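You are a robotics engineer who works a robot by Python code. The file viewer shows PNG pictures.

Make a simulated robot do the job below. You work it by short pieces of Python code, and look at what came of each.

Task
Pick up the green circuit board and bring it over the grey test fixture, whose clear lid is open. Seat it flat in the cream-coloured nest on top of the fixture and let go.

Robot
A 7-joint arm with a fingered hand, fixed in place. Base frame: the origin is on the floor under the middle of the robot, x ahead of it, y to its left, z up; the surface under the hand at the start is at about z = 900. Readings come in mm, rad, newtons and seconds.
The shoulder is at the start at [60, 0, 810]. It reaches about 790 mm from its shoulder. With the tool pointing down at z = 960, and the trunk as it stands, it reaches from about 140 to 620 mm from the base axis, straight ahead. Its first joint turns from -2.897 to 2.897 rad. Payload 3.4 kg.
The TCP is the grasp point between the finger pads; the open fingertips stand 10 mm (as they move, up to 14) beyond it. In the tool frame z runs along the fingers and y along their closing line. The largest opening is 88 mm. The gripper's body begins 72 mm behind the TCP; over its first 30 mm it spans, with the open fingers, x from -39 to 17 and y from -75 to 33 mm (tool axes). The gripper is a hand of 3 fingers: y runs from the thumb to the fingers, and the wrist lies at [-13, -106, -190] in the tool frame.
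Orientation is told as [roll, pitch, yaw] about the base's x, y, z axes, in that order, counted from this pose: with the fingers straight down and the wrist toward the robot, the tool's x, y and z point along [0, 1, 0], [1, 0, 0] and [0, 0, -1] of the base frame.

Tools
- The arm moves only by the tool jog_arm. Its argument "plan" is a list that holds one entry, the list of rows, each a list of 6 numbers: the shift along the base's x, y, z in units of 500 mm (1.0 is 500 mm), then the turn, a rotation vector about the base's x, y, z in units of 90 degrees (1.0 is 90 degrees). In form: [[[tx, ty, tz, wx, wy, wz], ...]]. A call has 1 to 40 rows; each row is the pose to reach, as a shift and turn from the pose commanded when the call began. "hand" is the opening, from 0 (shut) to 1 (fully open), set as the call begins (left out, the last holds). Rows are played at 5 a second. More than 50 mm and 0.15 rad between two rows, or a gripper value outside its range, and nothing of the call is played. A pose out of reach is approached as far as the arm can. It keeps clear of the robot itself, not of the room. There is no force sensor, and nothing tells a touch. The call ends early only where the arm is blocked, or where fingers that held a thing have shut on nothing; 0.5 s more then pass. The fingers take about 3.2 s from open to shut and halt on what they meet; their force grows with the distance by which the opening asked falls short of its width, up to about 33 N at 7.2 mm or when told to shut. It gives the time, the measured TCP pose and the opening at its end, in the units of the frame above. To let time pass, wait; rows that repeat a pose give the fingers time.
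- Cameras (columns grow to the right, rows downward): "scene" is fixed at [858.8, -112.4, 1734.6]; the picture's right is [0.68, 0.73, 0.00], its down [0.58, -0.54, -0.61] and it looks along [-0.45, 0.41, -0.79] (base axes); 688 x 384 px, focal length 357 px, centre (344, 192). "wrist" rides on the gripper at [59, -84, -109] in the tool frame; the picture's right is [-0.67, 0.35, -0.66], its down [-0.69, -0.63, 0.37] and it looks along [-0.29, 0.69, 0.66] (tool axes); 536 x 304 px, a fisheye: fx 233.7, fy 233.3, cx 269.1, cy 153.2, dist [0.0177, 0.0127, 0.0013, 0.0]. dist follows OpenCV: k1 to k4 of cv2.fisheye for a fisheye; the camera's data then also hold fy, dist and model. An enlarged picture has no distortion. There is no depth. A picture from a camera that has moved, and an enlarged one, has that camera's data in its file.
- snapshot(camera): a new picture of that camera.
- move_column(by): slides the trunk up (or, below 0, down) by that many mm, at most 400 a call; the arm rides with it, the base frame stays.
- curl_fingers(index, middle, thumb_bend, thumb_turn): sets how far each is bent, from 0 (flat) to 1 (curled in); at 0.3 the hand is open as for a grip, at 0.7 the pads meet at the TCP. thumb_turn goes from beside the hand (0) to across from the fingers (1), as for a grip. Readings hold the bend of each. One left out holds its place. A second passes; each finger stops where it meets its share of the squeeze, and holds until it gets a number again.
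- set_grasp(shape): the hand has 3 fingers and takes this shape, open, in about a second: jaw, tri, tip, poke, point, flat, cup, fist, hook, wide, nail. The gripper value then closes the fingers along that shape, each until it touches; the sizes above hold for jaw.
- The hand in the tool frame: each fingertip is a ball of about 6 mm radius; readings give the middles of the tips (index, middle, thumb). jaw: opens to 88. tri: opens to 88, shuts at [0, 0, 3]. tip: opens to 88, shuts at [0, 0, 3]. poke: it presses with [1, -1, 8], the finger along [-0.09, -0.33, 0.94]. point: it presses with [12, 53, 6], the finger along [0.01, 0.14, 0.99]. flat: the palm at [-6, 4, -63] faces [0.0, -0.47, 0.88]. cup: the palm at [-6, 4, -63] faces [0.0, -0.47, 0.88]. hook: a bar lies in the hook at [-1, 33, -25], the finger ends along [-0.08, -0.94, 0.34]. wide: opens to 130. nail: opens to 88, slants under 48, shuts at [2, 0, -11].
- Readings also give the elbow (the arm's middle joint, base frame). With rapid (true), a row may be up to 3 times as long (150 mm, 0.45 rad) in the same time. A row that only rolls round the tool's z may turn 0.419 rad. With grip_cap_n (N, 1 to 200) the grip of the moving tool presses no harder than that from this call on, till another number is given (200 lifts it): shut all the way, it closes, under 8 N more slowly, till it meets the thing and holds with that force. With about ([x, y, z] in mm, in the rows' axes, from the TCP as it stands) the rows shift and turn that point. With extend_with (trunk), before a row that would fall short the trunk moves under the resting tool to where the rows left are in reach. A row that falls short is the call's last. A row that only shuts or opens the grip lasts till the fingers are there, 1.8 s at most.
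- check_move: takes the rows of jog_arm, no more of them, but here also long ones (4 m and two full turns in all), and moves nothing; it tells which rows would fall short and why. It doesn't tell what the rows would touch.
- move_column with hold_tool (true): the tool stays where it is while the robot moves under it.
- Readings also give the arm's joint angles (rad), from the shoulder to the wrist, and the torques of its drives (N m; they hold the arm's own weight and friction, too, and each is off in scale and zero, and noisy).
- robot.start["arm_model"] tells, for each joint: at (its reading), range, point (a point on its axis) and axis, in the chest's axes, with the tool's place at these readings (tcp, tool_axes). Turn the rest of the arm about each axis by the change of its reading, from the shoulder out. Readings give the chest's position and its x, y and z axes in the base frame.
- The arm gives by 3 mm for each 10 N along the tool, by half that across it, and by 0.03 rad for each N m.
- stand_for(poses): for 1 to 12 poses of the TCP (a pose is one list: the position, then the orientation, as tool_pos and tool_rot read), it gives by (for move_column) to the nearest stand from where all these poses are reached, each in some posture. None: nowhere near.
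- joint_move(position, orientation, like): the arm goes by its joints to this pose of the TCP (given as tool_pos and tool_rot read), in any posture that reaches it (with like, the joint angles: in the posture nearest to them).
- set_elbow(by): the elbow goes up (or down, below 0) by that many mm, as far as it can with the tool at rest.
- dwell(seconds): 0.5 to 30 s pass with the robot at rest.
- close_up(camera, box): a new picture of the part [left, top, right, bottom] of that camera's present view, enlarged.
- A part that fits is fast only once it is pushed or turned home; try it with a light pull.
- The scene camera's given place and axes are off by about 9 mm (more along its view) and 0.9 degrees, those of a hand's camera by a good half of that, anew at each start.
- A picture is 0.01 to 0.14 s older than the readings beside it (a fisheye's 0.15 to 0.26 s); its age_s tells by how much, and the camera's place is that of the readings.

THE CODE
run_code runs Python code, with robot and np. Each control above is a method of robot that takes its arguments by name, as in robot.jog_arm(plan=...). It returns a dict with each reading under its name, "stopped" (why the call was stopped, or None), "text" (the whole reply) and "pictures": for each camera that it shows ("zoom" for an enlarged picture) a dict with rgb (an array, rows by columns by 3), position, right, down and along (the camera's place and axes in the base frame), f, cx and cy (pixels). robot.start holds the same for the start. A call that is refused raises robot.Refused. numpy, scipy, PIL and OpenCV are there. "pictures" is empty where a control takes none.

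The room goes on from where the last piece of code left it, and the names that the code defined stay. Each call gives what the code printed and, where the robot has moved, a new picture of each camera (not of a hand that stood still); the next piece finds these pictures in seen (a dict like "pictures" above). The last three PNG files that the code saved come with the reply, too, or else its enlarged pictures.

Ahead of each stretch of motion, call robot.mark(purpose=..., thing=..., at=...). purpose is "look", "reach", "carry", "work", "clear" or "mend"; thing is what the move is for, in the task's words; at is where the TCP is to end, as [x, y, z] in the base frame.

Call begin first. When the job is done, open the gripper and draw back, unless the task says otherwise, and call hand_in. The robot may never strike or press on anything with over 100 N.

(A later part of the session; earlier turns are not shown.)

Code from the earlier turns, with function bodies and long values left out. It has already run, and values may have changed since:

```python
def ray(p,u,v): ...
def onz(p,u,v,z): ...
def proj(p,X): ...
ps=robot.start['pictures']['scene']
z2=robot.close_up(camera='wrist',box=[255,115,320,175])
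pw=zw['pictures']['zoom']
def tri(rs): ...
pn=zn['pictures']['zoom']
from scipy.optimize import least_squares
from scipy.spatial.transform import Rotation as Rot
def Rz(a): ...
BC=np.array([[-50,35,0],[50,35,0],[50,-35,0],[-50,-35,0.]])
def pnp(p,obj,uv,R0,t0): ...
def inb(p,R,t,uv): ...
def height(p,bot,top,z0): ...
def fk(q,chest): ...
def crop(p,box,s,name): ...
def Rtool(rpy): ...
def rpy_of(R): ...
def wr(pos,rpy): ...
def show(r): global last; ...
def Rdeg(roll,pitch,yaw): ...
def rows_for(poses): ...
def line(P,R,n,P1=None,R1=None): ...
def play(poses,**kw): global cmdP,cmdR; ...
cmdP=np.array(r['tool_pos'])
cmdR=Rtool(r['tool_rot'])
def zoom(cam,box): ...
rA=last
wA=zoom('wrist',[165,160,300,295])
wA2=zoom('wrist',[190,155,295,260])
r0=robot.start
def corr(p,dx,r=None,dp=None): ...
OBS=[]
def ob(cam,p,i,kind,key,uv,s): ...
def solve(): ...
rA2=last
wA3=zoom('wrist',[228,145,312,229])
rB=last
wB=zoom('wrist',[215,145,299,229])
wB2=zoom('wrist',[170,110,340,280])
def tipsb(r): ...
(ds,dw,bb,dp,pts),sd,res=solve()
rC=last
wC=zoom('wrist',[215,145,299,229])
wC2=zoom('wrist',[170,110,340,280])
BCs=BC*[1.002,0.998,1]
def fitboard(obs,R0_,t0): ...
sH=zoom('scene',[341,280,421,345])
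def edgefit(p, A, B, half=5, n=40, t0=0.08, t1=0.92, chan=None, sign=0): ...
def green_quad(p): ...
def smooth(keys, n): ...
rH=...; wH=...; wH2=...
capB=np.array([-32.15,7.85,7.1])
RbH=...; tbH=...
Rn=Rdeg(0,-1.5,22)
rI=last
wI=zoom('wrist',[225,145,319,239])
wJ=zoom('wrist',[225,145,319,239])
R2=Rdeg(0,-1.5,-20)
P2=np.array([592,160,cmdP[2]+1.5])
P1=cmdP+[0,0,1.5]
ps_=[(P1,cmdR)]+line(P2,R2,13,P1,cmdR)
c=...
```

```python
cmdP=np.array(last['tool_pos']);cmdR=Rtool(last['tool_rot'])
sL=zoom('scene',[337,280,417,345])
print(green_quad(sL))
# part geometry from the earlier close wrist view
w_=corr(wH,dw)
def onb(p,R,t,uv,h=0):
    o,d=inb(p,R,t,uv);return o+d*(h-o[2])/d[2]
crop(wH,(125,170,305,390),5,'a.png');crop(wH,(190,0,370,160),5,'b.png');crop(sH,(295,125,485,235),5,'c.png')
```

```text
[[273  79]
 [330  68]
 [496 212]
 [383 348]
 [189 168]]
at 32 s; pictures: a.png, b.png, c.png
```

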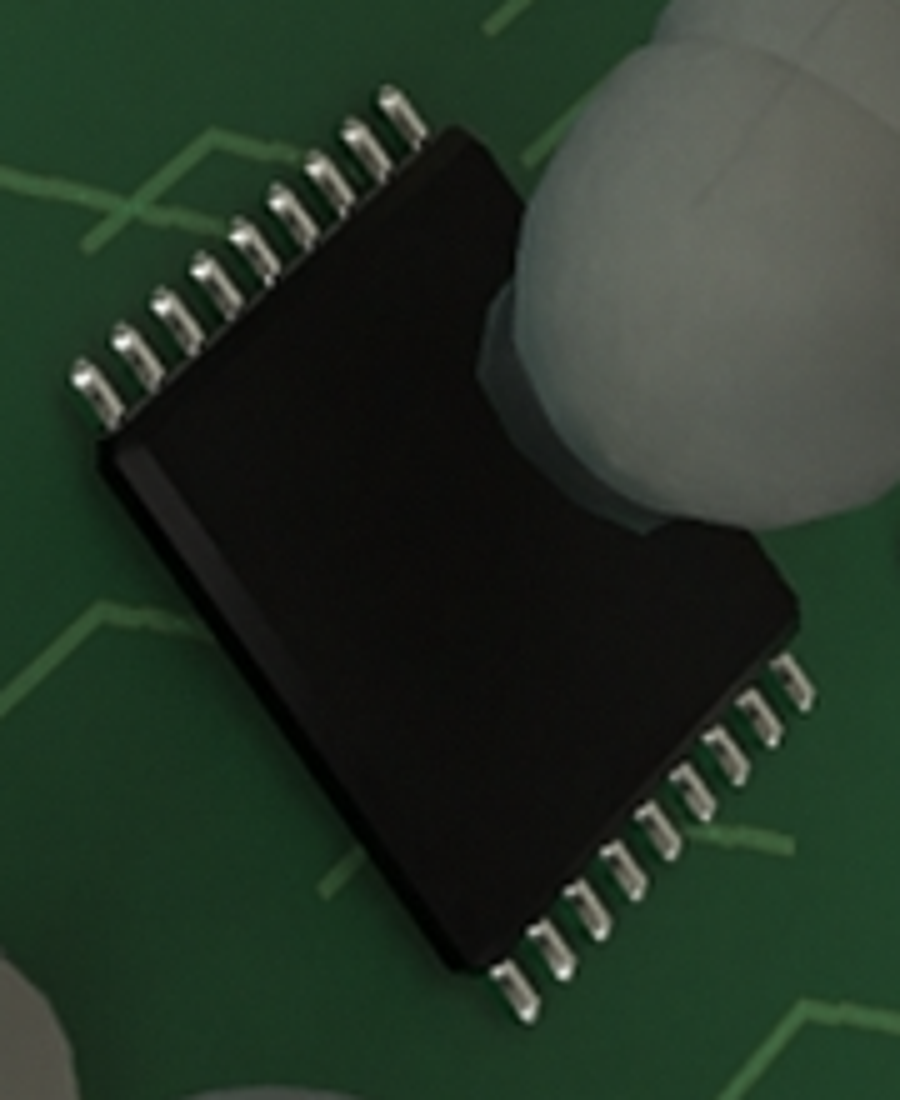

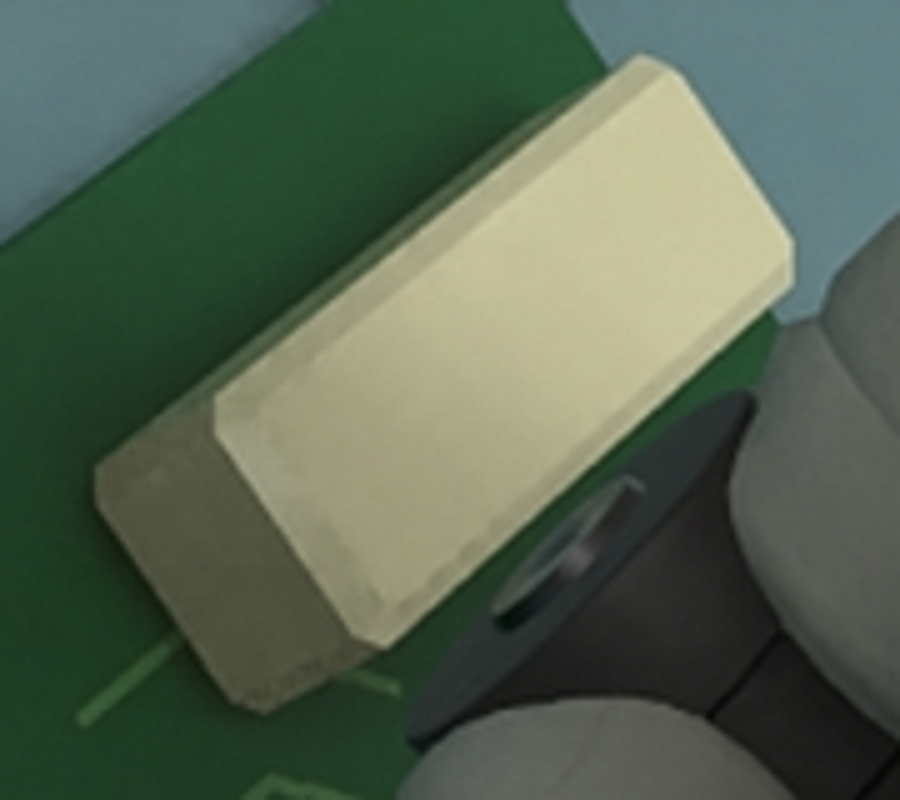

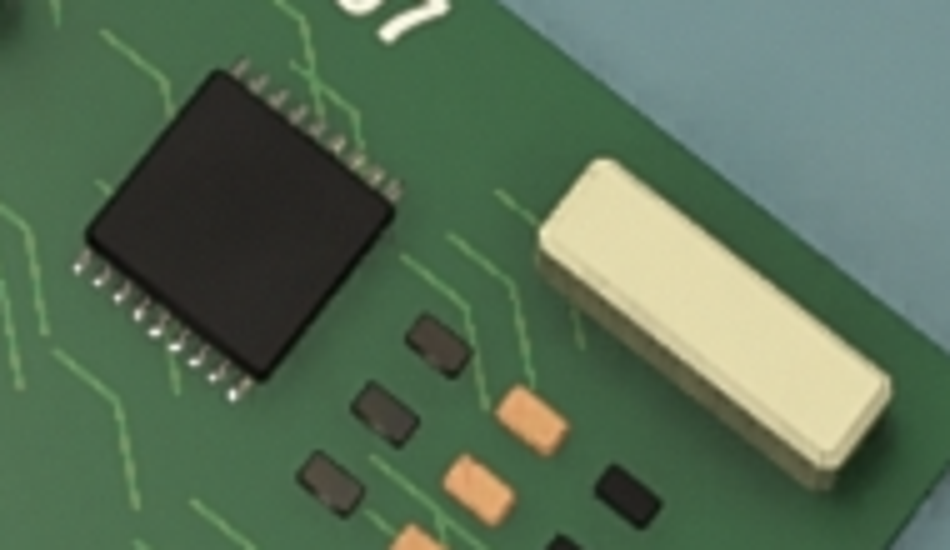

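```python
w_=corr(wH,dw);s_=corr(sH,ds)
A=lambda x,y:(125+x/5-0.4,170+y/5-0.4);Bq=lambda x,y:(190+x/5-0.4,y/5-0.4);Cq=lambda x,y:(295+x/5-.4,125+y/5-.4)
print('chip scene',[onb(s_,RbH,tbH,Cq(*q),1.5).round(1) for q in [(218,63),(402,208),(263,388),(80,240)]])
print('con scene',[onb(s_,RbH,tbH,Cq(*q),6.5).round(1) for q in [(602,150),(897,385),(828,475),(532,240)]])
def vh(bot,top):
    X=onb(w_,RbH,tbH,bot,0);s=least_squares(lambda h:proj(w_,RbH@(X+[0,h[1],h[0]])+tbH)-np.array(top),[3.,0]);return X,s.x
print('chip',vh(A(160,565),A(180,550)),vh(A(160,565),A(205,532)))
print('con',vh(Bq(165,603),Bq(285,535)),vh(Bq(165,603),Bq(320,512)))
print(tri([inb(w_,RbH,tbH,Bq(680,75)),inb(s_,RbH,tbH,Cq(878,385))]))
print(tri([inb(w_,RbH,tbH,Bq(793,240)),inb(s_,RbH,tbH,Cq(825,452))]))
s_=corr(sL,ds)
X=np.array([onz(s_,*q,900) for q in [(497,212),(383,349),(188,168)]]);print(X)
ctr=(X[0]+X[2])/2;e=X[1]-X[2];psi=np.degrees(np.arctan2(e[1],e[0]));print(ctr,psi,ctr+Rz(psi)@capB)
```

```text
chip scene [array([-12.1,  16.7,   1.5]), array([ 5.9, 16.7,  1.5]), array([ 6. , -1.7,  1.5]), array([-11.9,  -1.7,   1.5])]
con scene [array([15.9, 28.9,  6.5]), array([44.1, 28.6,  6.5]), array([44. , 19.4,  6.5]), array([15.9, 19.5,  6.5])]
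chip (array([-11.61,  12.23,   0.  ]), array([1.09, 0.13])) (array([-11.61,  12.23,   0.  ]), array([2.39, 0.28]))
con (array([17.12, 23.52,  0.  ]), array([ 5.75, -0.06])) (array([17.12, 23.52,  0.  ]), array([7.45, 0.01]))
(array([43.08, 27.04,  7.71]), [np.float64(0.15551863985826148), np.float64(0.15551863985824965)])
(array([42.95, 20.33,  7.71]), [np.float64(0.04261054219242595), np.float64(0.042610542192454255)])
[[757.94 165.53 900.  ]
 [762.7   95.77 900.  ]
 [663.32  89.16 900.  ]]
[710.63 127.34 900.  ] 3.8057737575502704 [678.03 133.04 907.1 ]
at 32 s; pictures: none, as the robot has not moved
```

```python
cap=ctr+Rz(psi)@capB
Rh=Rdeg(0,0,-28)
Ph=cap-Rh@np.array([-2,38,0.]);Ph[2]=909.5
print(Ph)
robot.mark(purpose='mend',thing='green circuit board',at=[float(x) for x in Ph])
Pu=Ph+[-1,1,16]
r=play(smooth(([cmdP+[-2,0,22]],Rh),6)[:0]+smooth(([cmdP+[-2,0,22],Pu],Rh),7))
r=robot.set_grasp(shape='jaw');show(r)
rM=last
wM=zoom('wrist',[215,115,329,229]);sM=zoom('scene',[345,275,400,320])
for X in tipsb(rM): print(Rz(-28).T@(X-cap))
```

```text
[645.42 152.65 909.5 ]
stopped None | t 34.2 pos [644.4, 155.3, 926.0] rot deg [  0.23  -0.06 -28.07] w 0.1
  bend [0.76, 0.97, 0.53, 1.0] tips [[2.6, 2.7, -9.8], [-6.6, -2.9, -45.0], [2.4, -6.9, -10.8]]
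  q [-0.86, 1.03, -1.054, 1.009, 0.469, 0.939, 0.656] tau [-0.25, -12.1, -3.93, -3.29, -0.13, -0.45, 0.06] elbow [234.0, 160.2, 1116.5] chest [-0.8, 1.5, 998.7]
  tips base [[648.0, 156.3, 935.8], [638.6, 150.7, 971.0], [639.4, 160.6, 936.8]]
stopped None | t 35.1 pos [644.4, 155.3, 926.0] rot deg [  0.23  -0.06 -28.07] w 77.9
  bend [0.33, 0.37, 0.34, 0.98] tips [[3.8, 46.8, 3.1], [-10.6, 42.9, 3.7], [1.4, -47.2, 2.0]]
  q [-0.86, 1.03, -1.054, 1.011, 0.469, 0.937, 0.656] tau [0.08, -11.84, -3.77, -3.57, -0.17, -0.38, 0.03] elbow [234.0, 160.2, 1116.5] chest [-0.8, 1.5, 998.7]
  tips base [[687.5, 136.6, 923.0], [677.3, 125.8, 922.3], [603.4, 178.8, 924.0]]
[ 6.66  7.61 15.86]
[ 2.75 -6.78 15.2 ]
[-87.34   5.33  16.86]
at 35 s; pictures: scene, wrist, 117_zoom.png, 118_zoom.png
```

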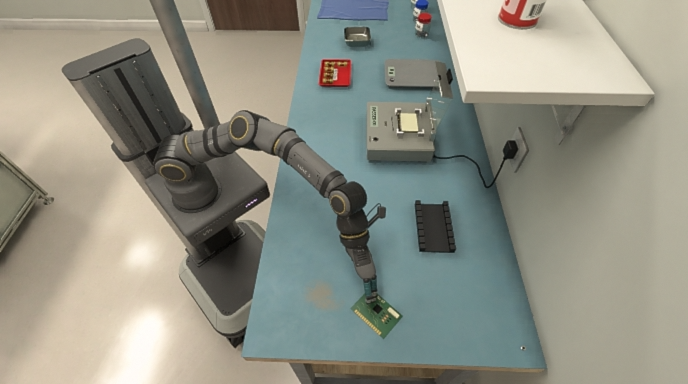

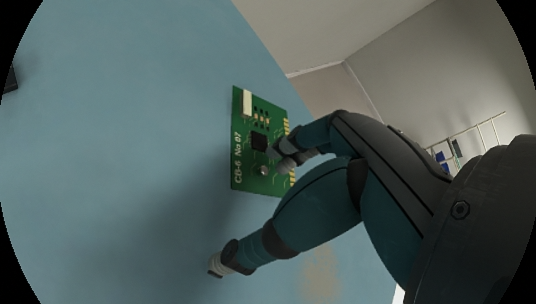

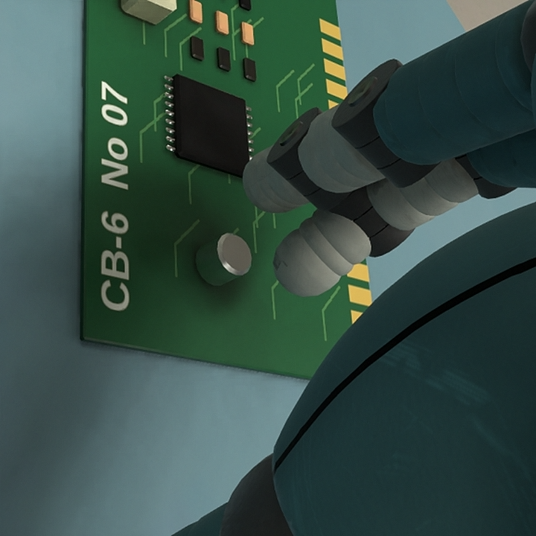

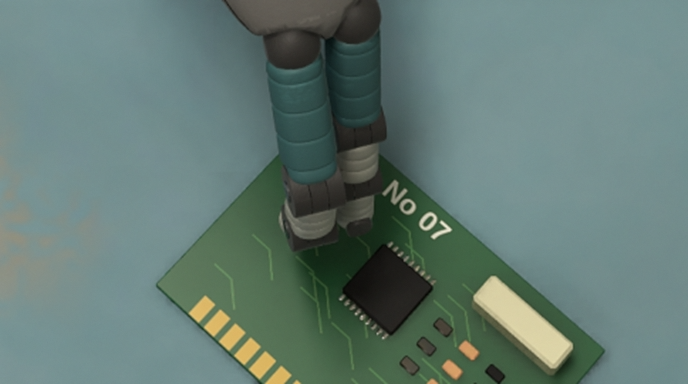

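```python
r=play(smooth(([cmdP+Rz(-28)@[2.3,-1.8,-3],cmdP+Rz(-28)@[2.3,-1.8,-15]],Rh),5),hand=1.0)
rN=last
wN=zoom('wrist',[235,115,319,199]);sN=zoom('scene',[345,275,400,320])
for X in tipsb(rN): print(Rz(-28).T@(X-cap))
```

```text
stopped None | t 36.7 pos [646.3, 151.0, 911.4] rot deg [  0.23  -0.06 -27.85] w 86.2
  bend [0.31, 0.3, 0.33, 0.97] tips [[4.9, 48.2, 1.0], [-8.8, 50.3, 2.6], [0.4, -50.2, 0.1]]
  q [-0.855, 1.045, -1.04, 1.031, 0.475, 0.902, 0.654] tau [0.25, -11.39, -3.73, -3.44, -0.16, -0.46, 0.04] elbow [233.9, 157.3, 1114.6] chest [-0.8, 1.6, 998.7]
  tips base [[691.2, 132.8, 910.5], [686.7, 119.7, 908.8], [602.1, 174.8, 911.3]]
[11.74  5.99  3.37]
[13.88 -7.7   1.72]
[-86.65   1.22   4.15]
at 37 s; pictures: scene, wrist, 121_zoom.png, 122_zoom.png
```

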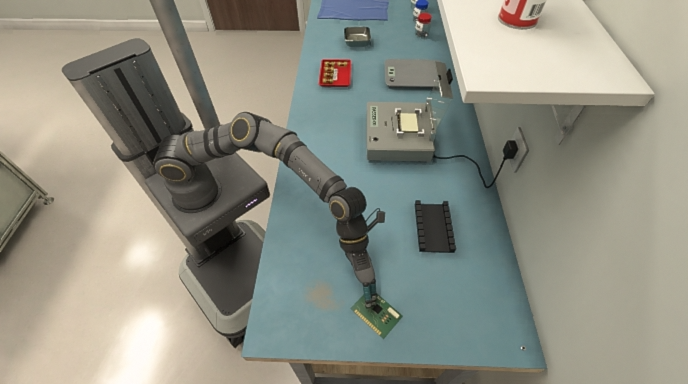

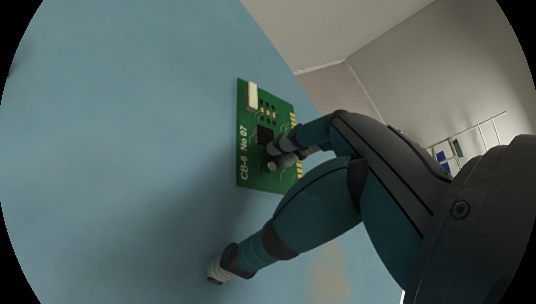

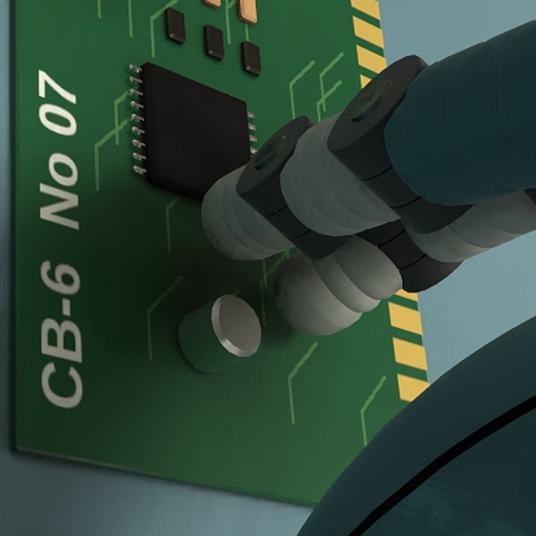

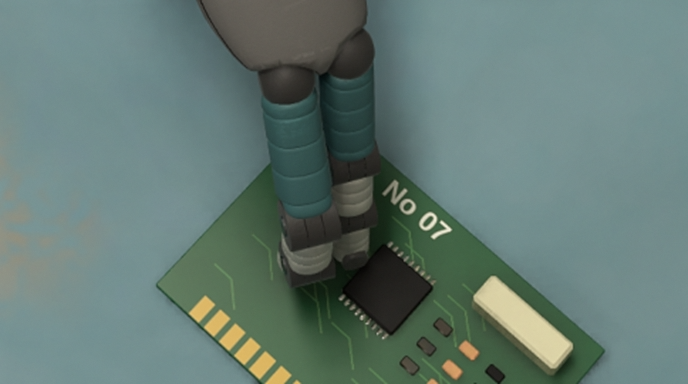

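```python
P1=cmdP+Rz(-28)@[-2,0.5,-1.5]
P2=P1+Rz(-30)@[-140,0,0]
robot.mark(purpose='work',thing='green circuit board',at=[float(x) for x in P2])
ps_=[(P1,Rh)]+line(P2,Rh,13,P1,Rh)
c=robot.check_move(plan=[rows_for(ps_)]);print(c['text'])
if 'every row is in reach' in c['text']:
    r=play(ps_)
    rO=last
    wO=zoom('wrist',[235,115,319,199]);c=proj(corr(ps,ds),[590,185,901]);sO=zoom('scene',[c[0]-40,c[1]-32,c[0]+40,c[1]+32]);wO2=zoom('wrist',[200,70,340,210])
```

```text
every row is in reach
fingertips at the last pose, as now bent (base frame): [[569.0, 203.0, 908.0], [563.0, 190.0, 907.0], [479.0, 245.0, 909.0]]
stopped None | t 39.9 pos [524.1, 222.0, 910.8] rot deg [  0.17  -0.69 -27.9 ] w 85.3
  bend [0.32, 0.3, 0.29, 0.97] tips [[4.9, 48.2, 1.0], [-8.8, 50.3, 2.6], [0.3, -50.7, 1.3]]
  q [-1.436, 0.895, -1.232, 1.55, 0.384, 0.812, 0.829] tau [-1.18, -8.43, -3.0, -2.28, 0.23, 0.39, 0.03] elbow [121.4, 203.5, 1157.4] chest [-1.1, 1.5, 998.9]
  tips base [[569.0, 203.8, 910.4], [564.5, 190.7, 908.8], [479.5, 246.0, 908.9]]
at 40 s; pictures: scene, wrist, 126_zoom.png, 127_zoom.png, 128_zoom.png
```

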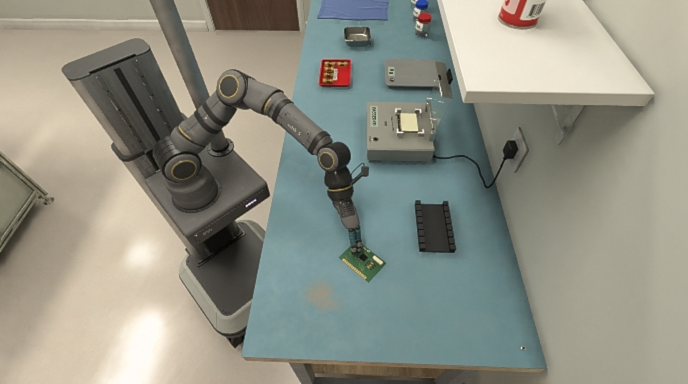

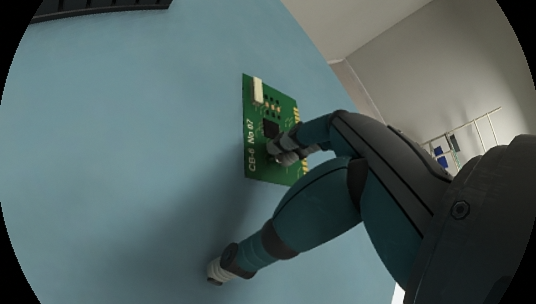

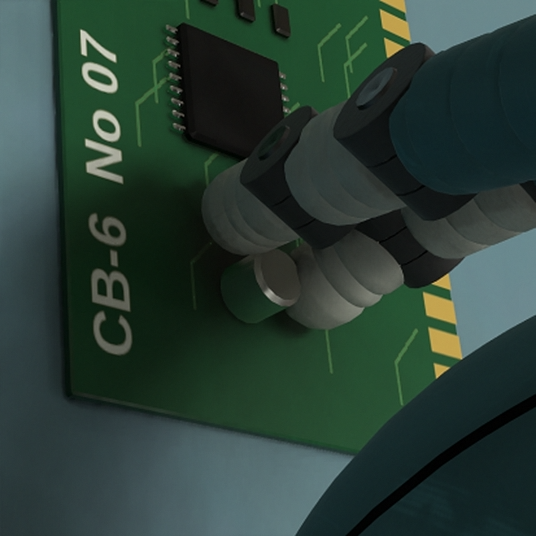

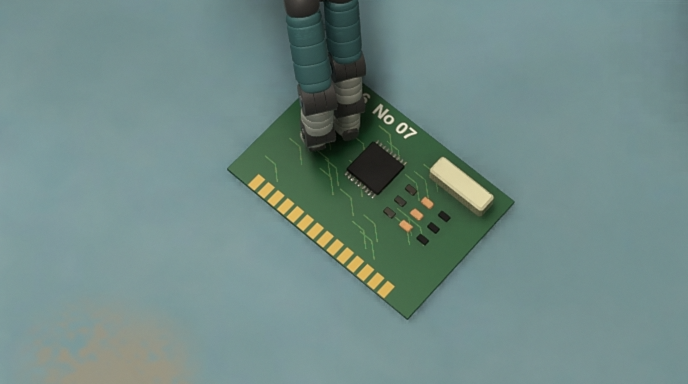

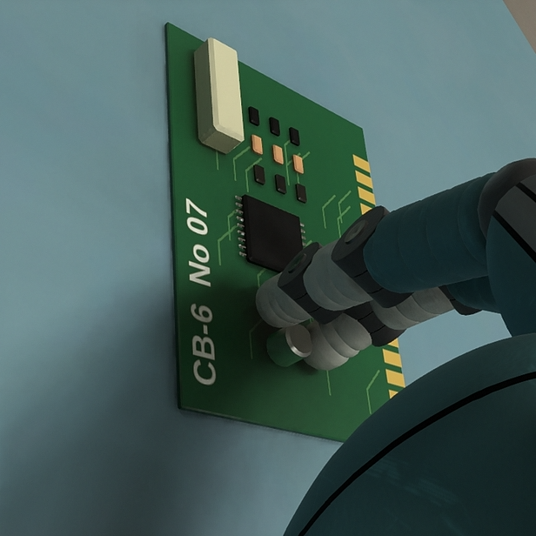

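```python
s_=corr(sO,ds)
X=np.array([onz(s_,*q,900) for q in [(515,202),(408,319),(227,168)]]);print(X)
ctr=(X[0]+X[2])/2;e=X[1]-X[2];psi=np.degrees(np.arctan2(e[1],e[0]));print(ctr,psi,ctr+Rz(psi)@capB)
w_=corr(wO2,dw)
RbO,tbO=fitboard([(w_,BCs[0],(181,407.5)),(w_,BCs[1],(168.5,21.5)),(w_,BCs[2],(362,127))]+[(s_,BCs[k],q) for k,q in zip((1,2,3),[(515,202),(408,319),(227,168)])],Rz(psi),ctr)
Rc=Rdeg(0,-2,psi+90)
Pc=ctr+Rz(psi)@[-1,7.5,8.8]-Rc@[2,0,-11.3];print(Pc,np.linalg.norm(wr(Pc,rpy_of(Rc))-[60,0,999]))
ps_=smooth(([cmdP+[2,-1,30],Pc+[0,0,32]],Rc),22)
c=robot.check_move(plan=[rows_for(ps_+[(Pc,Rc)])]);print(c['text'])
```

```text
[[642.08 234.79 900.  ]
 [647.77 165.07 900.  ]
 [547.83 156.65 900.  ]]
[594.96 195.72 900.  ] 4.818389218462237 [562.26 200.84 907.1 ]
rpy [ 0.12 -0.07  4.77] t [595.48 194.19 902.7 ] res [-0.04 -0.21 -1.71 -1.66  0.35 -0.11 -1.34  0.08 -1.39  0.67 -1.64  0.27]
corners [[542.6, 224.8, 902.7], [642.5, 233.2, 902.8], [648.3, 163.5, 902.7], [548.5, 155.2, 902.6]]
[595.29 203.67 897.51] 571.6411106393691
every row is in reach
fingertips at the last pose, as now bent (base frame): [[587.0, 252.0, 898.0], [601.0, 254.0, 897.0], [600.0, 152.0, 895.0]]
at 40 s; pictures: scene, wrist
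```

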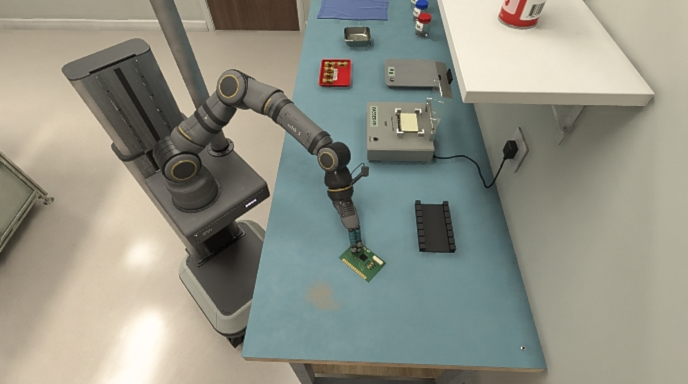

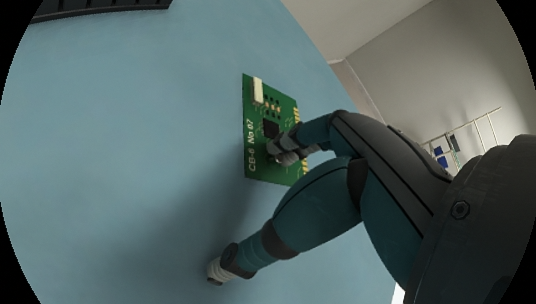

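```python
P2=cmdP+Rz(-18)@[-60,0,0.5]
robot.mark(purpose='work',thing='green circuit board',at=[float(x) for x in P2])
r=play(line(P2,Rh,7))
rP=last
c=proj(corr(ps,ds),[538,214,901]);sP=zoom('scene',[c[0]-40,c[1]-32,c[0]+40,c[1]+32]);wP=zoom('wrist',[200,70,340,210])
```

```text
stopped None | t 42.9 pos [466.2, 240.2, 910.4] rot deg [  0.34  -0.34 -27.85] w 84.8
  bend [0.37, 0.3, 0.33, 0.97] tips [[4.9, 42.2, 4.0], [-8.8, 50.3, 2.6], [0.3, -50.7, 1.3]]
  q [-1.688, 0.846, -1.326, 1.728, 0.337, 0.808, 0.922] tau [0.48, -6.51, -4.21, -2.13, -0.24, -0.02, 0.07] elbow [70.0, 203.3, 1169.5] chest [-1.0, 1.5, 999.8]
  tips base [[505.8, 224.8, 906.7], [506.6, 208.9, 908.0], [421.5, 264.1, 908.8]]
at 43 s; pictures: scene, wrist, 133_zoom.png, 134_zoom.png
```

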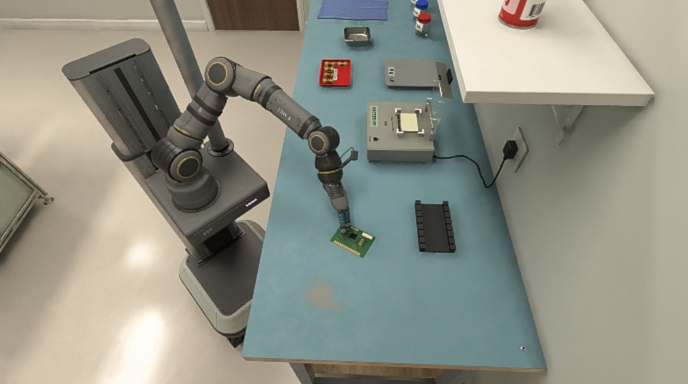

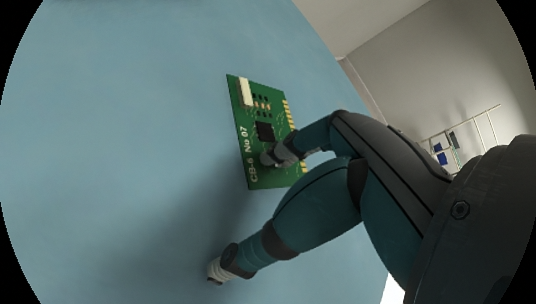

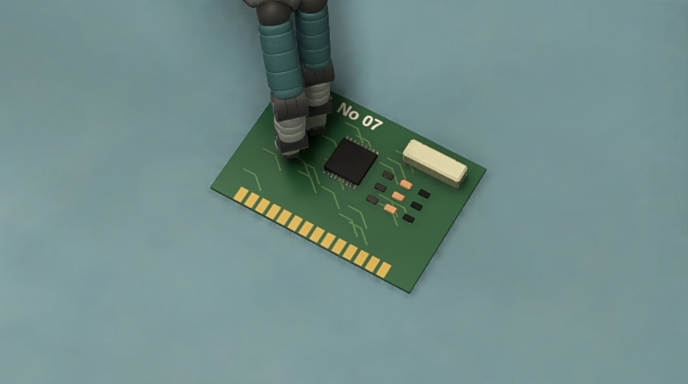

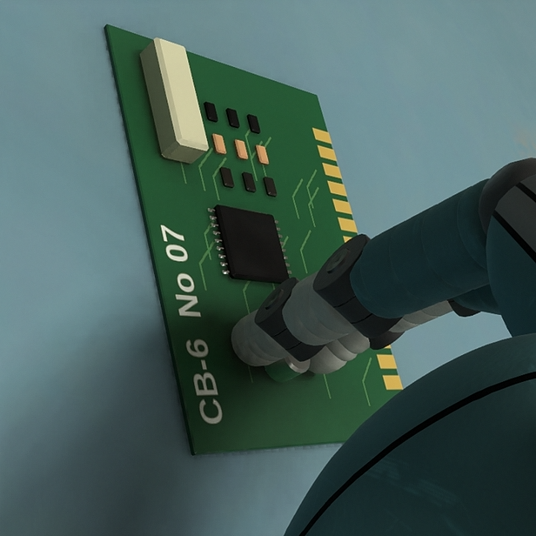

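```python
s_=corr(sP,ds)
qs=[(487.5,168),(410,292.5),(210,186.5)]
X=np.array([onz(s_,*q,901) for q in qs]);print(X)
ctr=(X[0]+X[2])/2;e=X[1]-X[2];psi=np.degrees(np.arctan2(e[1],e[0]));print(ctr,psi,ctr+Rz(psi)@capB)
w_=corr(wP,dw)
RbP,tbP=fitboard([(w_,BCs[0],(195,454)),(w_,BCs[1],(108,24.5)),(w_,BCs[2],(318,94))]+[(s_,BCs[k],q) for k,q in zip((1,2,3),qs)],Rz(psi),ctr)
Rc=Rdeg(0,-2,psi+90)
Pc=ctr+Rz(psi)@[-1,7.5,7.8]-Rc@[2,0,-11.3];print(Pc,np.linalg.norm(wr(Pc,rpy_of(Rc))-[60,0,999]))
P1=cmdP+[2,-1,16]
def bez(Ps,Ra,Rb,n):
    from math import comb
    Ps=[np.array(k,float) for k in Ps];rv=Rot.from_matrix(Rb@Ra.T).as_rotvec();m=len(Ps)-1;out=[]
    for i in range(1,n+1):
        s=0.5-0.5*np.cos(np.pi*i/n)
        out.append((sum(comb(m,k)*s**k*(1-s)**(m-k)*Ps[k] for k in range(m+1)),Rot.from_rotvec(rv*s).as_matrix()@Ra))
    return out
ps_=[(cmdP+[2,-1,6],Rh),(P1,Rh)]+bez([P1,P1+[0,0,25],Pc+[0,0,36]],Rh,Rc,25)
c=robot.check_move(plan=[rows_for(ps_+[(Pc,Rc)])]);print(c['text'])
```

```text
[[572.55 268.61 901.  ]
 [592.05 201.14 901.  ]
 [495.99 172.85 901.  ]]
[534.27 220.73 901.  ] 16.41364884742996 [501.21 219.17 908.1 ]
rpy [-0.2   0.05 16.28] t [533.9  219.76 900.91] res [ 0.22  0.44 -2.18 -2.59 -0.04 -0.61 -2.68  1.46 -1.95  0.79 -1.78  0.16]
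corners [[476.0, 239.2, 900.8], [572.2, 267.3, 900.7], [591.8, 200.3, 901.0], [495.6, 172.2, 901.1]]
[533.   228.58 897.51] 538.6960930472828
every row is in reach
fingertips at the last pose, as now bent (base frame): [[517.0, 267.0, 896.0], [528.0, 279.0, 897.0], [548.0, 179.0, 895.0]]
at 43 s; pictures: scene, wrist
```

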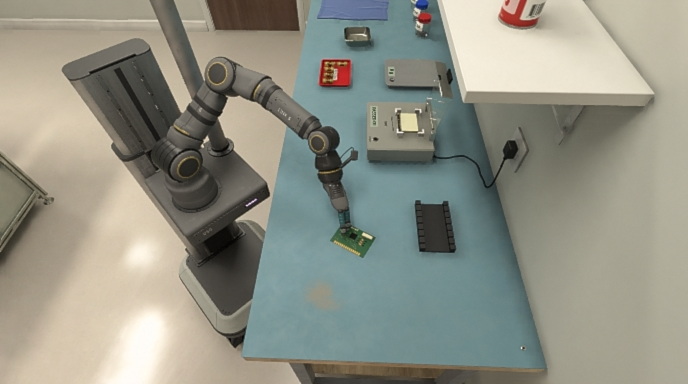

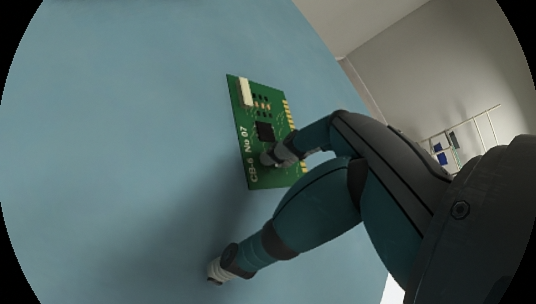

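```python
robot.mark(purpose='reach',thing='green circuit board',at=[float(x) for x in Pc])
P1=cmdP+[3,-1.5,20]
r=play([(cmdP+[2,-1,5],Rh),(cmdP+[3,-1.5,14],Rh),(P1,Rh)])
r=robot.set_grasp(shape='nail');show(r)
r=play(bez([P1,P1+[10,0,8],Pc+[0,0,18]],Rh,Rc,25),hand=0.32)
rQ=last
wQ=zoom('wrist',[225,140,324,239]);sQ=zoom('scene',[313,205,393,269]);wQ2=zoom('wrist',[140,90,350,300])
```

```text
stopped None | t 44.0 pos [469.7, 238.0, 929.8] rot deg [  0.17  -0.06 -27.85] w 87.5
  bend [0.3, 0.3, 0.3, 0.97] tips [[5.0, 49.1, 1.1], [-8.8, 50.3, 2.6], [0.3, -50.7, 1.3]]
  q [-1.684, 0.819, -1.351, 1.696, 0.318, 0.852, 0.906] tau [0.02, -7.95, -4.63, -3.74, -0.26, -0.23, 0.04] elbow [70.8, 198.8, 1176.5] chest [-0.7, 1.4, 999.8]
  tips base [[515.5, 219.5, 928.8], [510.1, 206.7, 927.2], [425.0, 261.9, 928.5]]
stopped None | t 44.9 pos [469.8, 238.1, 930.0] rot deg [  0.29  -0.11 -27.96] w 86.6
  bend [0.31, 0.9, 0.3, 0.97] tips [[0.0, 48.8, 1.9], [-6.6, -2.1, -36.5], [0.3, -50.7, 1.3]]
  q [-1.684, 0.819, -1.351, 1.696, 0.318, 0.852, 0.906] tau [0.03, -7.44, -4.37, -3.6, -0.18, -0.31, 0.05] elbow [70.8, 198.8, 1176.5] chest [-0.7, 1.4, 999.8]
  tips base [[512.9, 215.2, 928.2], [464.7, 233.1, 966.5], [425.2, 262.1, 928.6]]
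stopped None | t 50.9 pos [533.6, 228.2, 915.7] rot deg [  0.06  -1.89 106.34] w 27.4
  bend [0.68, 0.93, 0.5, 1.0] tips [[1.4, 20.0, -9.6], [-7.8, -3.0, -39.2], [0.8, -19.8, -12.1]]
  q [-0.346, 0.883, -0.229, 0.934, 0.859, 1.471, -1.813] tau [-0.32, -12.74, -0.49, -4.47, 0.44, 0.07, -0.01] elbow [273.4, 67.7, 1142.3] chest [0.8, -0.4, 1001.2]
  tips base [[526.7, 246.7, 926.0], [542.3, 226.3, 954.8], [538.5, 208.6, 927.1]]
at 51 s; pictures: scene, wrist, 141_zoom.png, 142_zoom.png, 143_zoom.png
```

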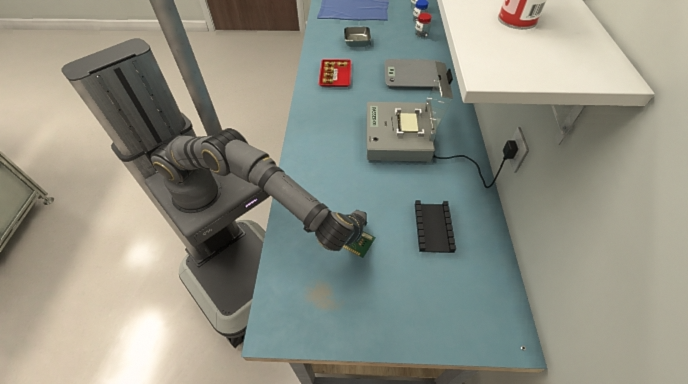

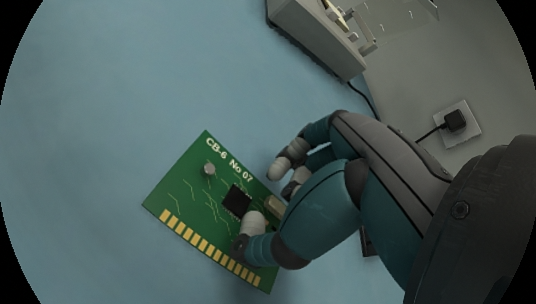

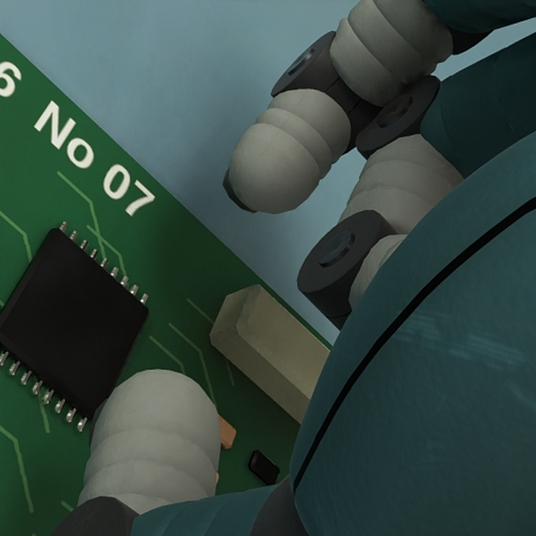

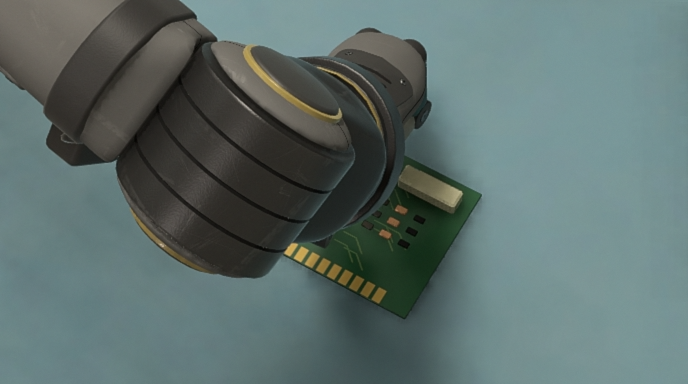

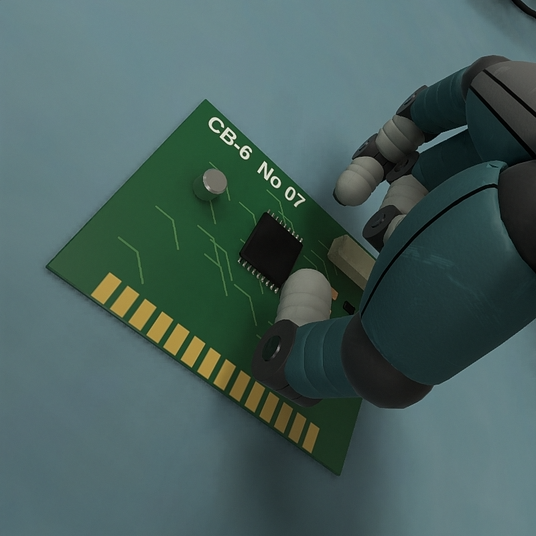

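```python
w_=corr(wQ2,dw)
RbQ,tbQ=fitboard([(w_,BCs[0],(206,99)),(w_,BCs[3],(47.5,266.5)),(w_,BCs[2],(341.5,475)),(w_,capB,(214.5,181.5))],Rz(psi),ctr)
for X in tipsb(rQ): print(RbQ.T@(X-tbQ),RbP.T@(X-tbP),proj(corr(wQ,dw),X))
print(cmdP,wQ['f'])
wQ3=zoom('wrist',[295,0,385,70])
```

```text
rpy [ 0.75 -0.71 16.33] t [531.33 219.46 901.8 ] res [-0.07  0.18 -0.38 -0.1   0.02 -0.2   0.53  0.18]
corners [[473.4, 238.9, 901.6], [569.6, 267.1, 902.9], [589.2, 200.0, 902.0], [493.1, 171.9, 900.7]]
[ 3.54 27.73 23.75] [ 0.65 27.76 25.15] [278.62 184.79]
[13.14  4.14 52.76] [ 9.88  3.71 53.89] [462.31 314.65]
[  4.17 -12.12  25.45] [  1.3  -12.1   26.19] [176.52 447.73]
[533.   228.58 915.51] 1193.0
at 51 s; pictures: 145_zoom.png
```

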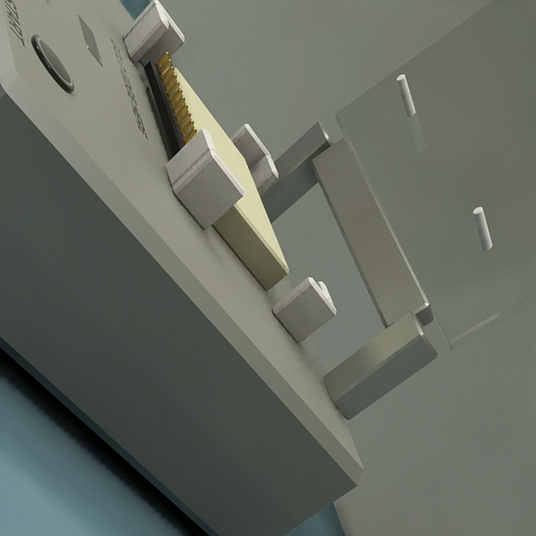

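```python
for n,p,r in [('0',z2['pictures']['zoom'],r0),('A',wA2,rA),('A3',wA3,rA2),('B',wB,rB),('C',wC,rC),('H',wH,rH),('I',wI,rI),('N',wN,rN),('O',wO,rO),('P',wP,rP),('Q',wQ,rQ),('Q2',wQ2,rQ)]:
    R=Rtool(r['tool_rot']);q=corr(p,dw)
    T=np.array(r['tool_pos'])-q['position']
    print(n,R.T@(p['position']-r['tool_pos']),(R.T@p['along']*100),(R.T@p['right']*100),np.array([T@q['right'],T@q['down'],T@q['along']]))
```

```text
0 [  58.01  -85.71 -109.4 ] [-28.46  69.42  66.11] [-66.95  34.97 -65.53] [ -8.2   29.61 147.36]
A [  58.33  -83.62 -108.66] [-28.65  69.56  65.88] [-66.94  34.67 -65.7 ] [ -8.67  30.94 145.5 ]
A3 [  58.33  -83.62 -108.66] [-28.65  69.55  65.89] [-66.94  34.67 -65.7 ] [ -8.67  30.91 145.51]
B [  59.26  -85.6  -108.03] [-28.49  69.38  66.13] [-67.08  34.86 -65.47] [ -6.45  29.96 146.75]
C [  58.08  -84.9  -107.52] [-28.59  69.3   66.18] [-66.9   35.01 -65.57] [ -7.25  29.19 145.62]
H [  58.66  -84.91 -108.25] [-28.53  69.29  66.22] [-66.9   35.07 -65.53] [ -7.24  29.88 146.29]
I [  58.01  -85.99 -106.64] [-28.46  69.45  66.08] [-67.08  34.82 -65.49] [ -6.32  28.45 145.72]
N [  57.78  -84.24 -109.05] [-28.55  69.36  66.13] [-67.12  34.78 -65.46] [ -8.64  30.1  146.08]
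O [  58.4   -84.54 -109.95] [-28.4   69.25  66.32] [-67.14  35.02 -65.31] [ -8.3   30.6  147.09]
P [  58.64  -84.83 -108.16] [-28.62  69.41  66.06] [-66.97  34.81 -65.6 ] [ -7.47  30.   146.14]
Q [  61.03  -84.46 -109.09] [-28.82  69.49  65.9 ] [-66.97  34.56 -65.73] [ -6.94  32.17 147.2 ]
Q2 [  61.03  -84.46 -109.09] [-28.82  69.49  65.9 ] [-66.97  34.56 -65.73] [ -6.94  32.17 147.2 ]
at 51 s; pictures: none, as the robot has not moved
```

```python
al=np.array([-28.56,69.4,66.09]);al/=np.linalg.norm(al);ri=np.array([-67.0,34.85,-65.55]);ri-=al*(ri@al);ri/=np.linalg.norm(ri);dn=np.cross(al,ri)
CN=np.array([ri,dn,al]).T;PN=np.array([58.7,-84.5,-108.7])
def meas_pose(r,p):
    R1=Rtool(r['tool_rot']);C=np.array([p['right'],p['down'],p['along']]).T
    R=Rot.from_matrix([R1,C@CN.T]).mean().as_matrix()
    return (np.array(r['tool_pos'])+np.array(p['position'])-R@PN)/2,R
def wcam(p,dw,T=np.zeros(3),R=np.eye(3)):
    q=dict(p);q['position']=T+R@PN;q['right'],q['down'],q['along']=(R@CN).T;return corr(q,dw)
POSES={'0':(r0,pw),'A':(rA,wA),'A3':(rA2,wA3),'B':(rB,wB2),'C':(rC,wC2),'H':(rH,wH2),'I':(rI,wI),'O':(rO,wO2),'P':(rP,wP),'Q':(rQ,wQ2)}
O2=[]
def o2(cam,p,pose,kind,key,uv,s): O2.append((cam,p,pose,kind,key,np.array(uv,float),s))
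for cam,p,i,kind,key,uv,s in OBS:
    pose=['0','A','A3','B'][i]
    if kind=='brd': o2(cam,p,pose,'brd',(0,key),uv,s)
    elif key=='cap': o2(cam,p,pose,'brd',(0,4),uv,s)
    else: o2(cam,p,pose,kind,key,uv,s)
for k,uv in [(0,(184.5,154.5)),(3,(324,429.5))]: o2('w',wC2,'C','brd',(0,k),uv,1)
o2('w',wC,'C','brd',(0,4),(312,261),2)
for k,uv in [(0,(153.5,195)),(1,(369,36)),(3,(325,426.5))]: o2('w',wH2,'H','brd',(1,k),uv,1)
o2('w',wH,'H','brd',(1,4),(116,386),1.5);o2('w',wI,'I','brd',(1,4),(239,275),1.5)
for k,uv in enumerate([(291,45.5),(494.5,204.5),(389,346.5),(183,175.5),(287,116)]): o2('s',sH,'H','brd',(1,k),uv,.8)
for k,uv in enumerate([(181,407.5),(168.5,21.5),(362,127)]): o2('w',wO2,'O','brd',(2,k),uv,1)
for k,uv in zip((1,2,3),[(515,202),(408,319),(227,168)]): o2('s',sO,'O','brd',(2,k),uv,.8)
for k,uv in enumerate([(195,454),(108,24.5),(318,94)]): o2('w',wP,'P','brd',(3,k),uv,1)
for k,uv in zip((1,2,3),qs): o2('s',sP,'P','brd',(3,k),uv,.8)
for k,uv in [(0,(206,99)),(3,(47.5,266.5)),(2,(341.5,475)),(4,(215,181))]: o2('w',wQ2,'Q','brd',(4,k),uv,1)
for k,uv in [(1,(482,194.5)),(2,(404.5,318.5))]: o2('s',sQ,'Q','brd',(4,k),uv,.8)
for p,n,a,b in [(wH,'H',(277,227),(183,447)),(wI,'I',(270,182),(187,368)),(wQ,'Q',(275,166),(159,425))]:
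    o2('w',p,n,'tip',0,a,3);o2('w',p,n,'tip',2,b,4)
o2('w',wQ3,'Q','pt','ped',(290,271),1.5);o2('w',wQ3,'Q','pt','btn',(54,63),2);o2('w',wQ3,'Q','pt','g1',(243,191),2)
def solve2():
    pk=list(POSES);MP={k:meas_pose(*POSES[k]) for k in pk};keys=['ped','btn','g1'];nb=5
    def unpack(x):
        i=18;dp=dict(zip(pk,x[i:i+6*len(pk)].reshape(-1,6)));i+=6*len(pk)
        b=x[i:i+3*nb].reshape(nb,3);i+=3*nb
        return x[:6],x[6:12],x[12:18],dp,b,dict(zip(keys,x[i:].reshape(-1,3)))
    def f(x):
        ds,dw,g,dp,b,pts=unpack(x);res=[]
        TP={k:(MP[k][0]+dp[k][:3],Rot.from_rotvec(np.radians(dp[k][3:])).as_matrix()@MP[k][1]) for k in pk}
        M=np.vstack([BC*[g[1]/100,g[2]/70,1],g[3:6]])
        for cam,p,i,kind,key,uv,s in O2:
            q=corr(p,ds) if cam=='s' else wcam(p,dw,*TP[i])
            if kind=='tip': X=TP[i][0]+TP[i][1]@POSES[i][0]['fingertips'][key]
            elif kind=='brd': X=np.r_[b[key[0],:2],g[0]]+Rz(b[key[0],2])@M[key[1]]
            else: X=pts[key]
            res+=list((proj(q,X)-uv)/s)
        res+=list(ds/[6,6,9,.6,.6,.6])+list(dw/[3.5,3.5,5,.35,.35,.35])
        for k in pk: res+=list(dp[k]/[.6,.6,.6,.12,.12,.12])
        return np.array(res)
    x0=np.r_[ds,dw,901,100,70,capB,np.zeros(6*len(pk)),730.7,131,12,716,133,7,595,195,5,534,220,16,534,220,16,np.ravel([pts[k] for k in keys])]
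    s=least_squares(f,x0,loss='soft_l1',f_scale=2,max_nfev=15);cov=np.linalg.inv(s.jac.T@s.jac)
    return unpack(s.x),unpack(np.sqrt(np.diag(cov))),s.fun
(ds,dw,gg,dpp,bs,pts),sd,res=solve2()
print(ds,dw,gg,dpp,bs,pts,sep='\n');print('sd',sd[0],sd[1],sd[2],sd[5]);print(np.sort(abs(res))[-8:])
capB=gg[3:6];BCs=BC*[gg[1]/100,gg[2]/70,1]
T,R=meas_pose(rQ,wQ2);T=T+dpp['Q'][:3];R=Rot.from_rotvec(np.radians(dpp['Q'][3:])).as_matrix()@R
for f in rQ['fingertips']: print(Rz(bs[4,2]).T@(T+R@f-np.r_[bs[4,:2],gg[0]]))
for z in (972,976):
    G=[onz(corr(pn,ds),*uv,z) for uv in [(207,62),(428,66),(455,283),(222,279)]];print(np.mean(G,0),np.degrees(np.arctan2(*(G[1]-G[0]+G[2]-G[3])[1::-1])))
```

```text
[ 7.82  4.22  3.64 -0.7  -0.61  0.1 ]
[ 6.66 -4.2   0.87 -0.26 -0.3   0.24]
[901.48  99.99  69.53 -32.04   7.99   7.24]
{'0': array([ 0.03, -0.33,  0.3 ,  0.01, -0.04, -0.01]), 'A': array([-0.18,  0.33, -0.28,  0.02, -0.01, -0.03]), 'A3': array([-0.03, -0.46, -0.14,  0.  ,  0.  , -0.01]), 'B': array([ 0.39, -0.01,  1.49,  0.02,  0.  , -0.01]), 'C': array([ 0.3 , -0.64,  0.48,  0.02,  0.01, -0.03]), 'H': array([-0.02, -0.15,  0.17,  0.01,  0.01,  0.02]), 'I': array([-0.45,  0.63, -0.58, -0.01, -0.  , -0.  ]), 'O': array([-0.61,  0.53, -0.92,  0.01,  0.09,  0.05]), 'P': array([-0.25,  0.05,  0.42,  0.03,  0.02,  0.05]), 'Q': array([ 0.83,  0.03, -0.6 , -0.06,  0.01, -0.07])}
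[[730.3  130.3   12.32]
 [715.72 132.39   7.01]
 [594.73 194.29   4.85]
 [533.58 219.42  16.35]
 [533.44 219.13  16.49]]
{'ped': array([424.26, 595.11, 969.46]), 'btn': array([354.13, 483.21, 960.51]), 'g1': array([401.1 , 551.47, 975.14])}
sd [2.84 2.33 1.39 0.15 0.18 0.1 ] [0.32 0.34 0.46 0.11 0.1  0.12] [0.41 0.22 0.18 0.19 0.13 0.23] {'ped': array([0.87, 1.19, 1.08]), 'btn': array([0.83, 1.03, 1.03]), 'g1': array([0.88, 1.16, 1.08])}
[1.62 1.75 1.89 1.9  2.1  2.49 2.78 3.59]
[ 1.16 28.16 24.14]
[10.26  4.15 52.96]
[  1.56 -11.7   25.32]
[377.6 607.3 972. ] 45.2699357261769
[380.18 603.52 976.  ] 45.26993572617687
at 51 s; pictures: none, as the robot has not moved
```

```python
def ontx(p,uv,x):
    o,d=ray(wcam(p,dw),*uv);return o+d*(x-o[0])/d[0]
for x in (7,9,11):
    print(x,'thumb hub',ontx(wI,(108,497),x),ontx(wQ2,(271,348),x),'index hub',ontx(wQ,(300,61),x))
for x in (1.4,3,5.4): print('nail',ontx(wQ,(223,178),x),ontx(wQ,(228,195),x),ontx(wQ,(247,210),x-4))
crop(wQ,(200,80,370,240),5,'a.png');crop(wJ,(110,150,310,400),4,'b.png')
```

```text
7 thumb hub [  7.   -32.5  -18.16] [  7.   -39.67 -18.37] index hub [  7.    33.43 -14.61]
9 thumb hub [  9.   -34.37 -22.  ] [  9.   -41.24 -22.21] index hub [  9.    28.93 -18.6 ]
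11 thumb hub [ 11.   -36.23 -25.85] [ 11.   -42.82 -26.05] index hub [ 11.    24.42 -22.58]
nail [ 1.4  23.6   1.69] [ 1.4  18.76 -2.04] [-2.6  19.96 -1.14]
nail [ 3.   20.65 -1.64] [ 3.   15.94 -5.27] [-1.   17.3  -4.17]
nail [ 5.4  16.21 -6.65] [  5.4   11.71 -10.11] [ 1.4  13.31 -8.73]
at 51 s; pictures: a.png, b.png
```

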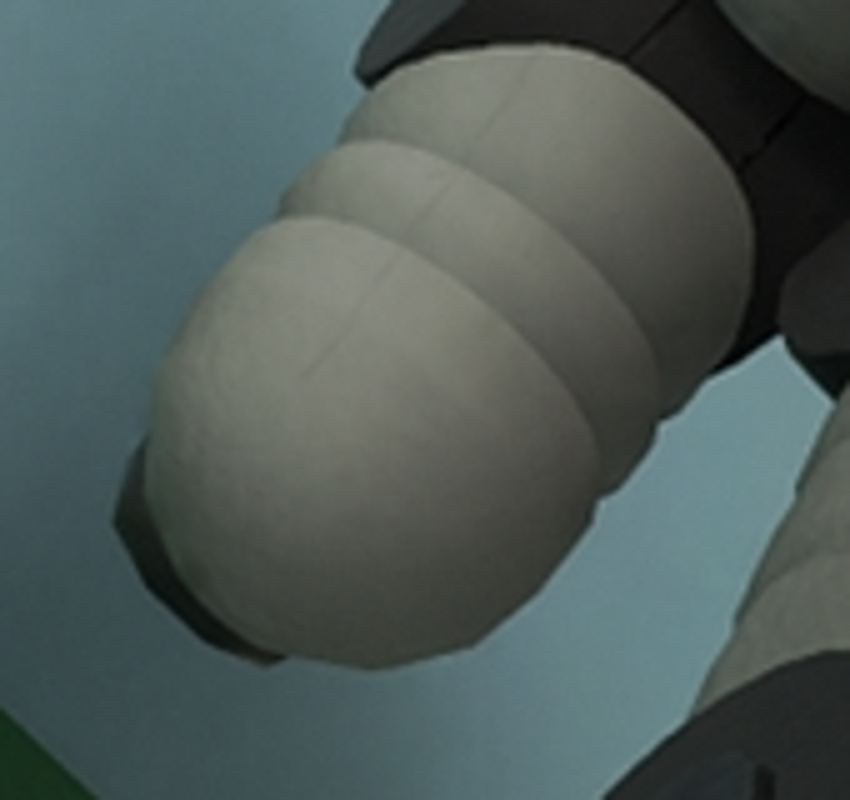

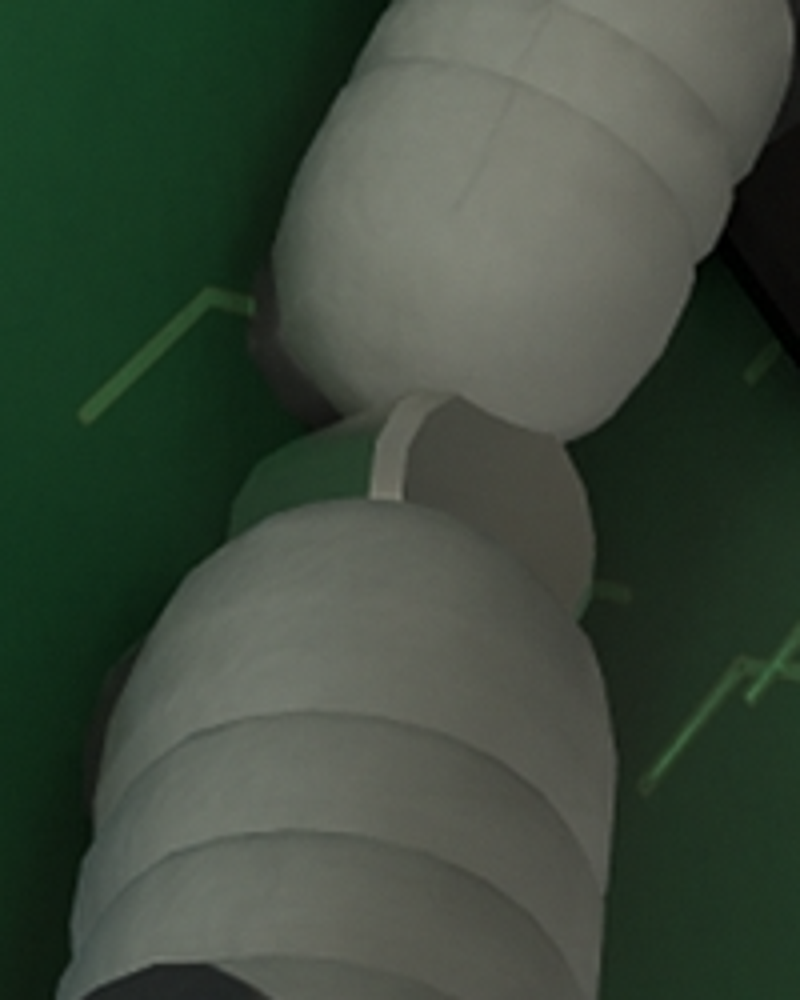

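```python
psi=16.4
Rc2=Rdeg(4,-6,psi+90)
gT=np.array([1.1,0,-10.8])
gW=cmdP+cmdR@gT+Rz(psi)@[0,-0.7,-18.6]
r=play(line(gW-Rc2@gT,Rc2,6),hand=0.25)
rR=last
wR=zoom('wrist',[225,140,324,239]);wR2=zoom('wrist',[140,90,350,300])
```

```text
stopped None | t 52.6 pos [534.7, 228.4, 897.7] rot deg [  3.95  -6.02 106.34] w 22.1
  bend [0.71, 0.93, 0.5, 1.0] tips [[2.7, 16.7, -10.8], [-7.0, -2.4, -40.9], [2.3, -18.3, -10.8]]
  q [-0.293, 0.99, -0.192, 0.829, 0.897, 1.545, -1.787] tau [-0.03, -11.77, -0.15, -4.47, 0.32, 0.16, 0.03] elbow [286.9, 61.5, 1114.0] chest [0.7, -0.5, 1001.2]
  tips base [[528.5, 242.7, 910.4], [546.0, 224.8, 937.5], [538.7, 209.4, 906.7]]
at 53 s; pictures: scene, wrist, 147_zoom.png, 148_zoom.png
```

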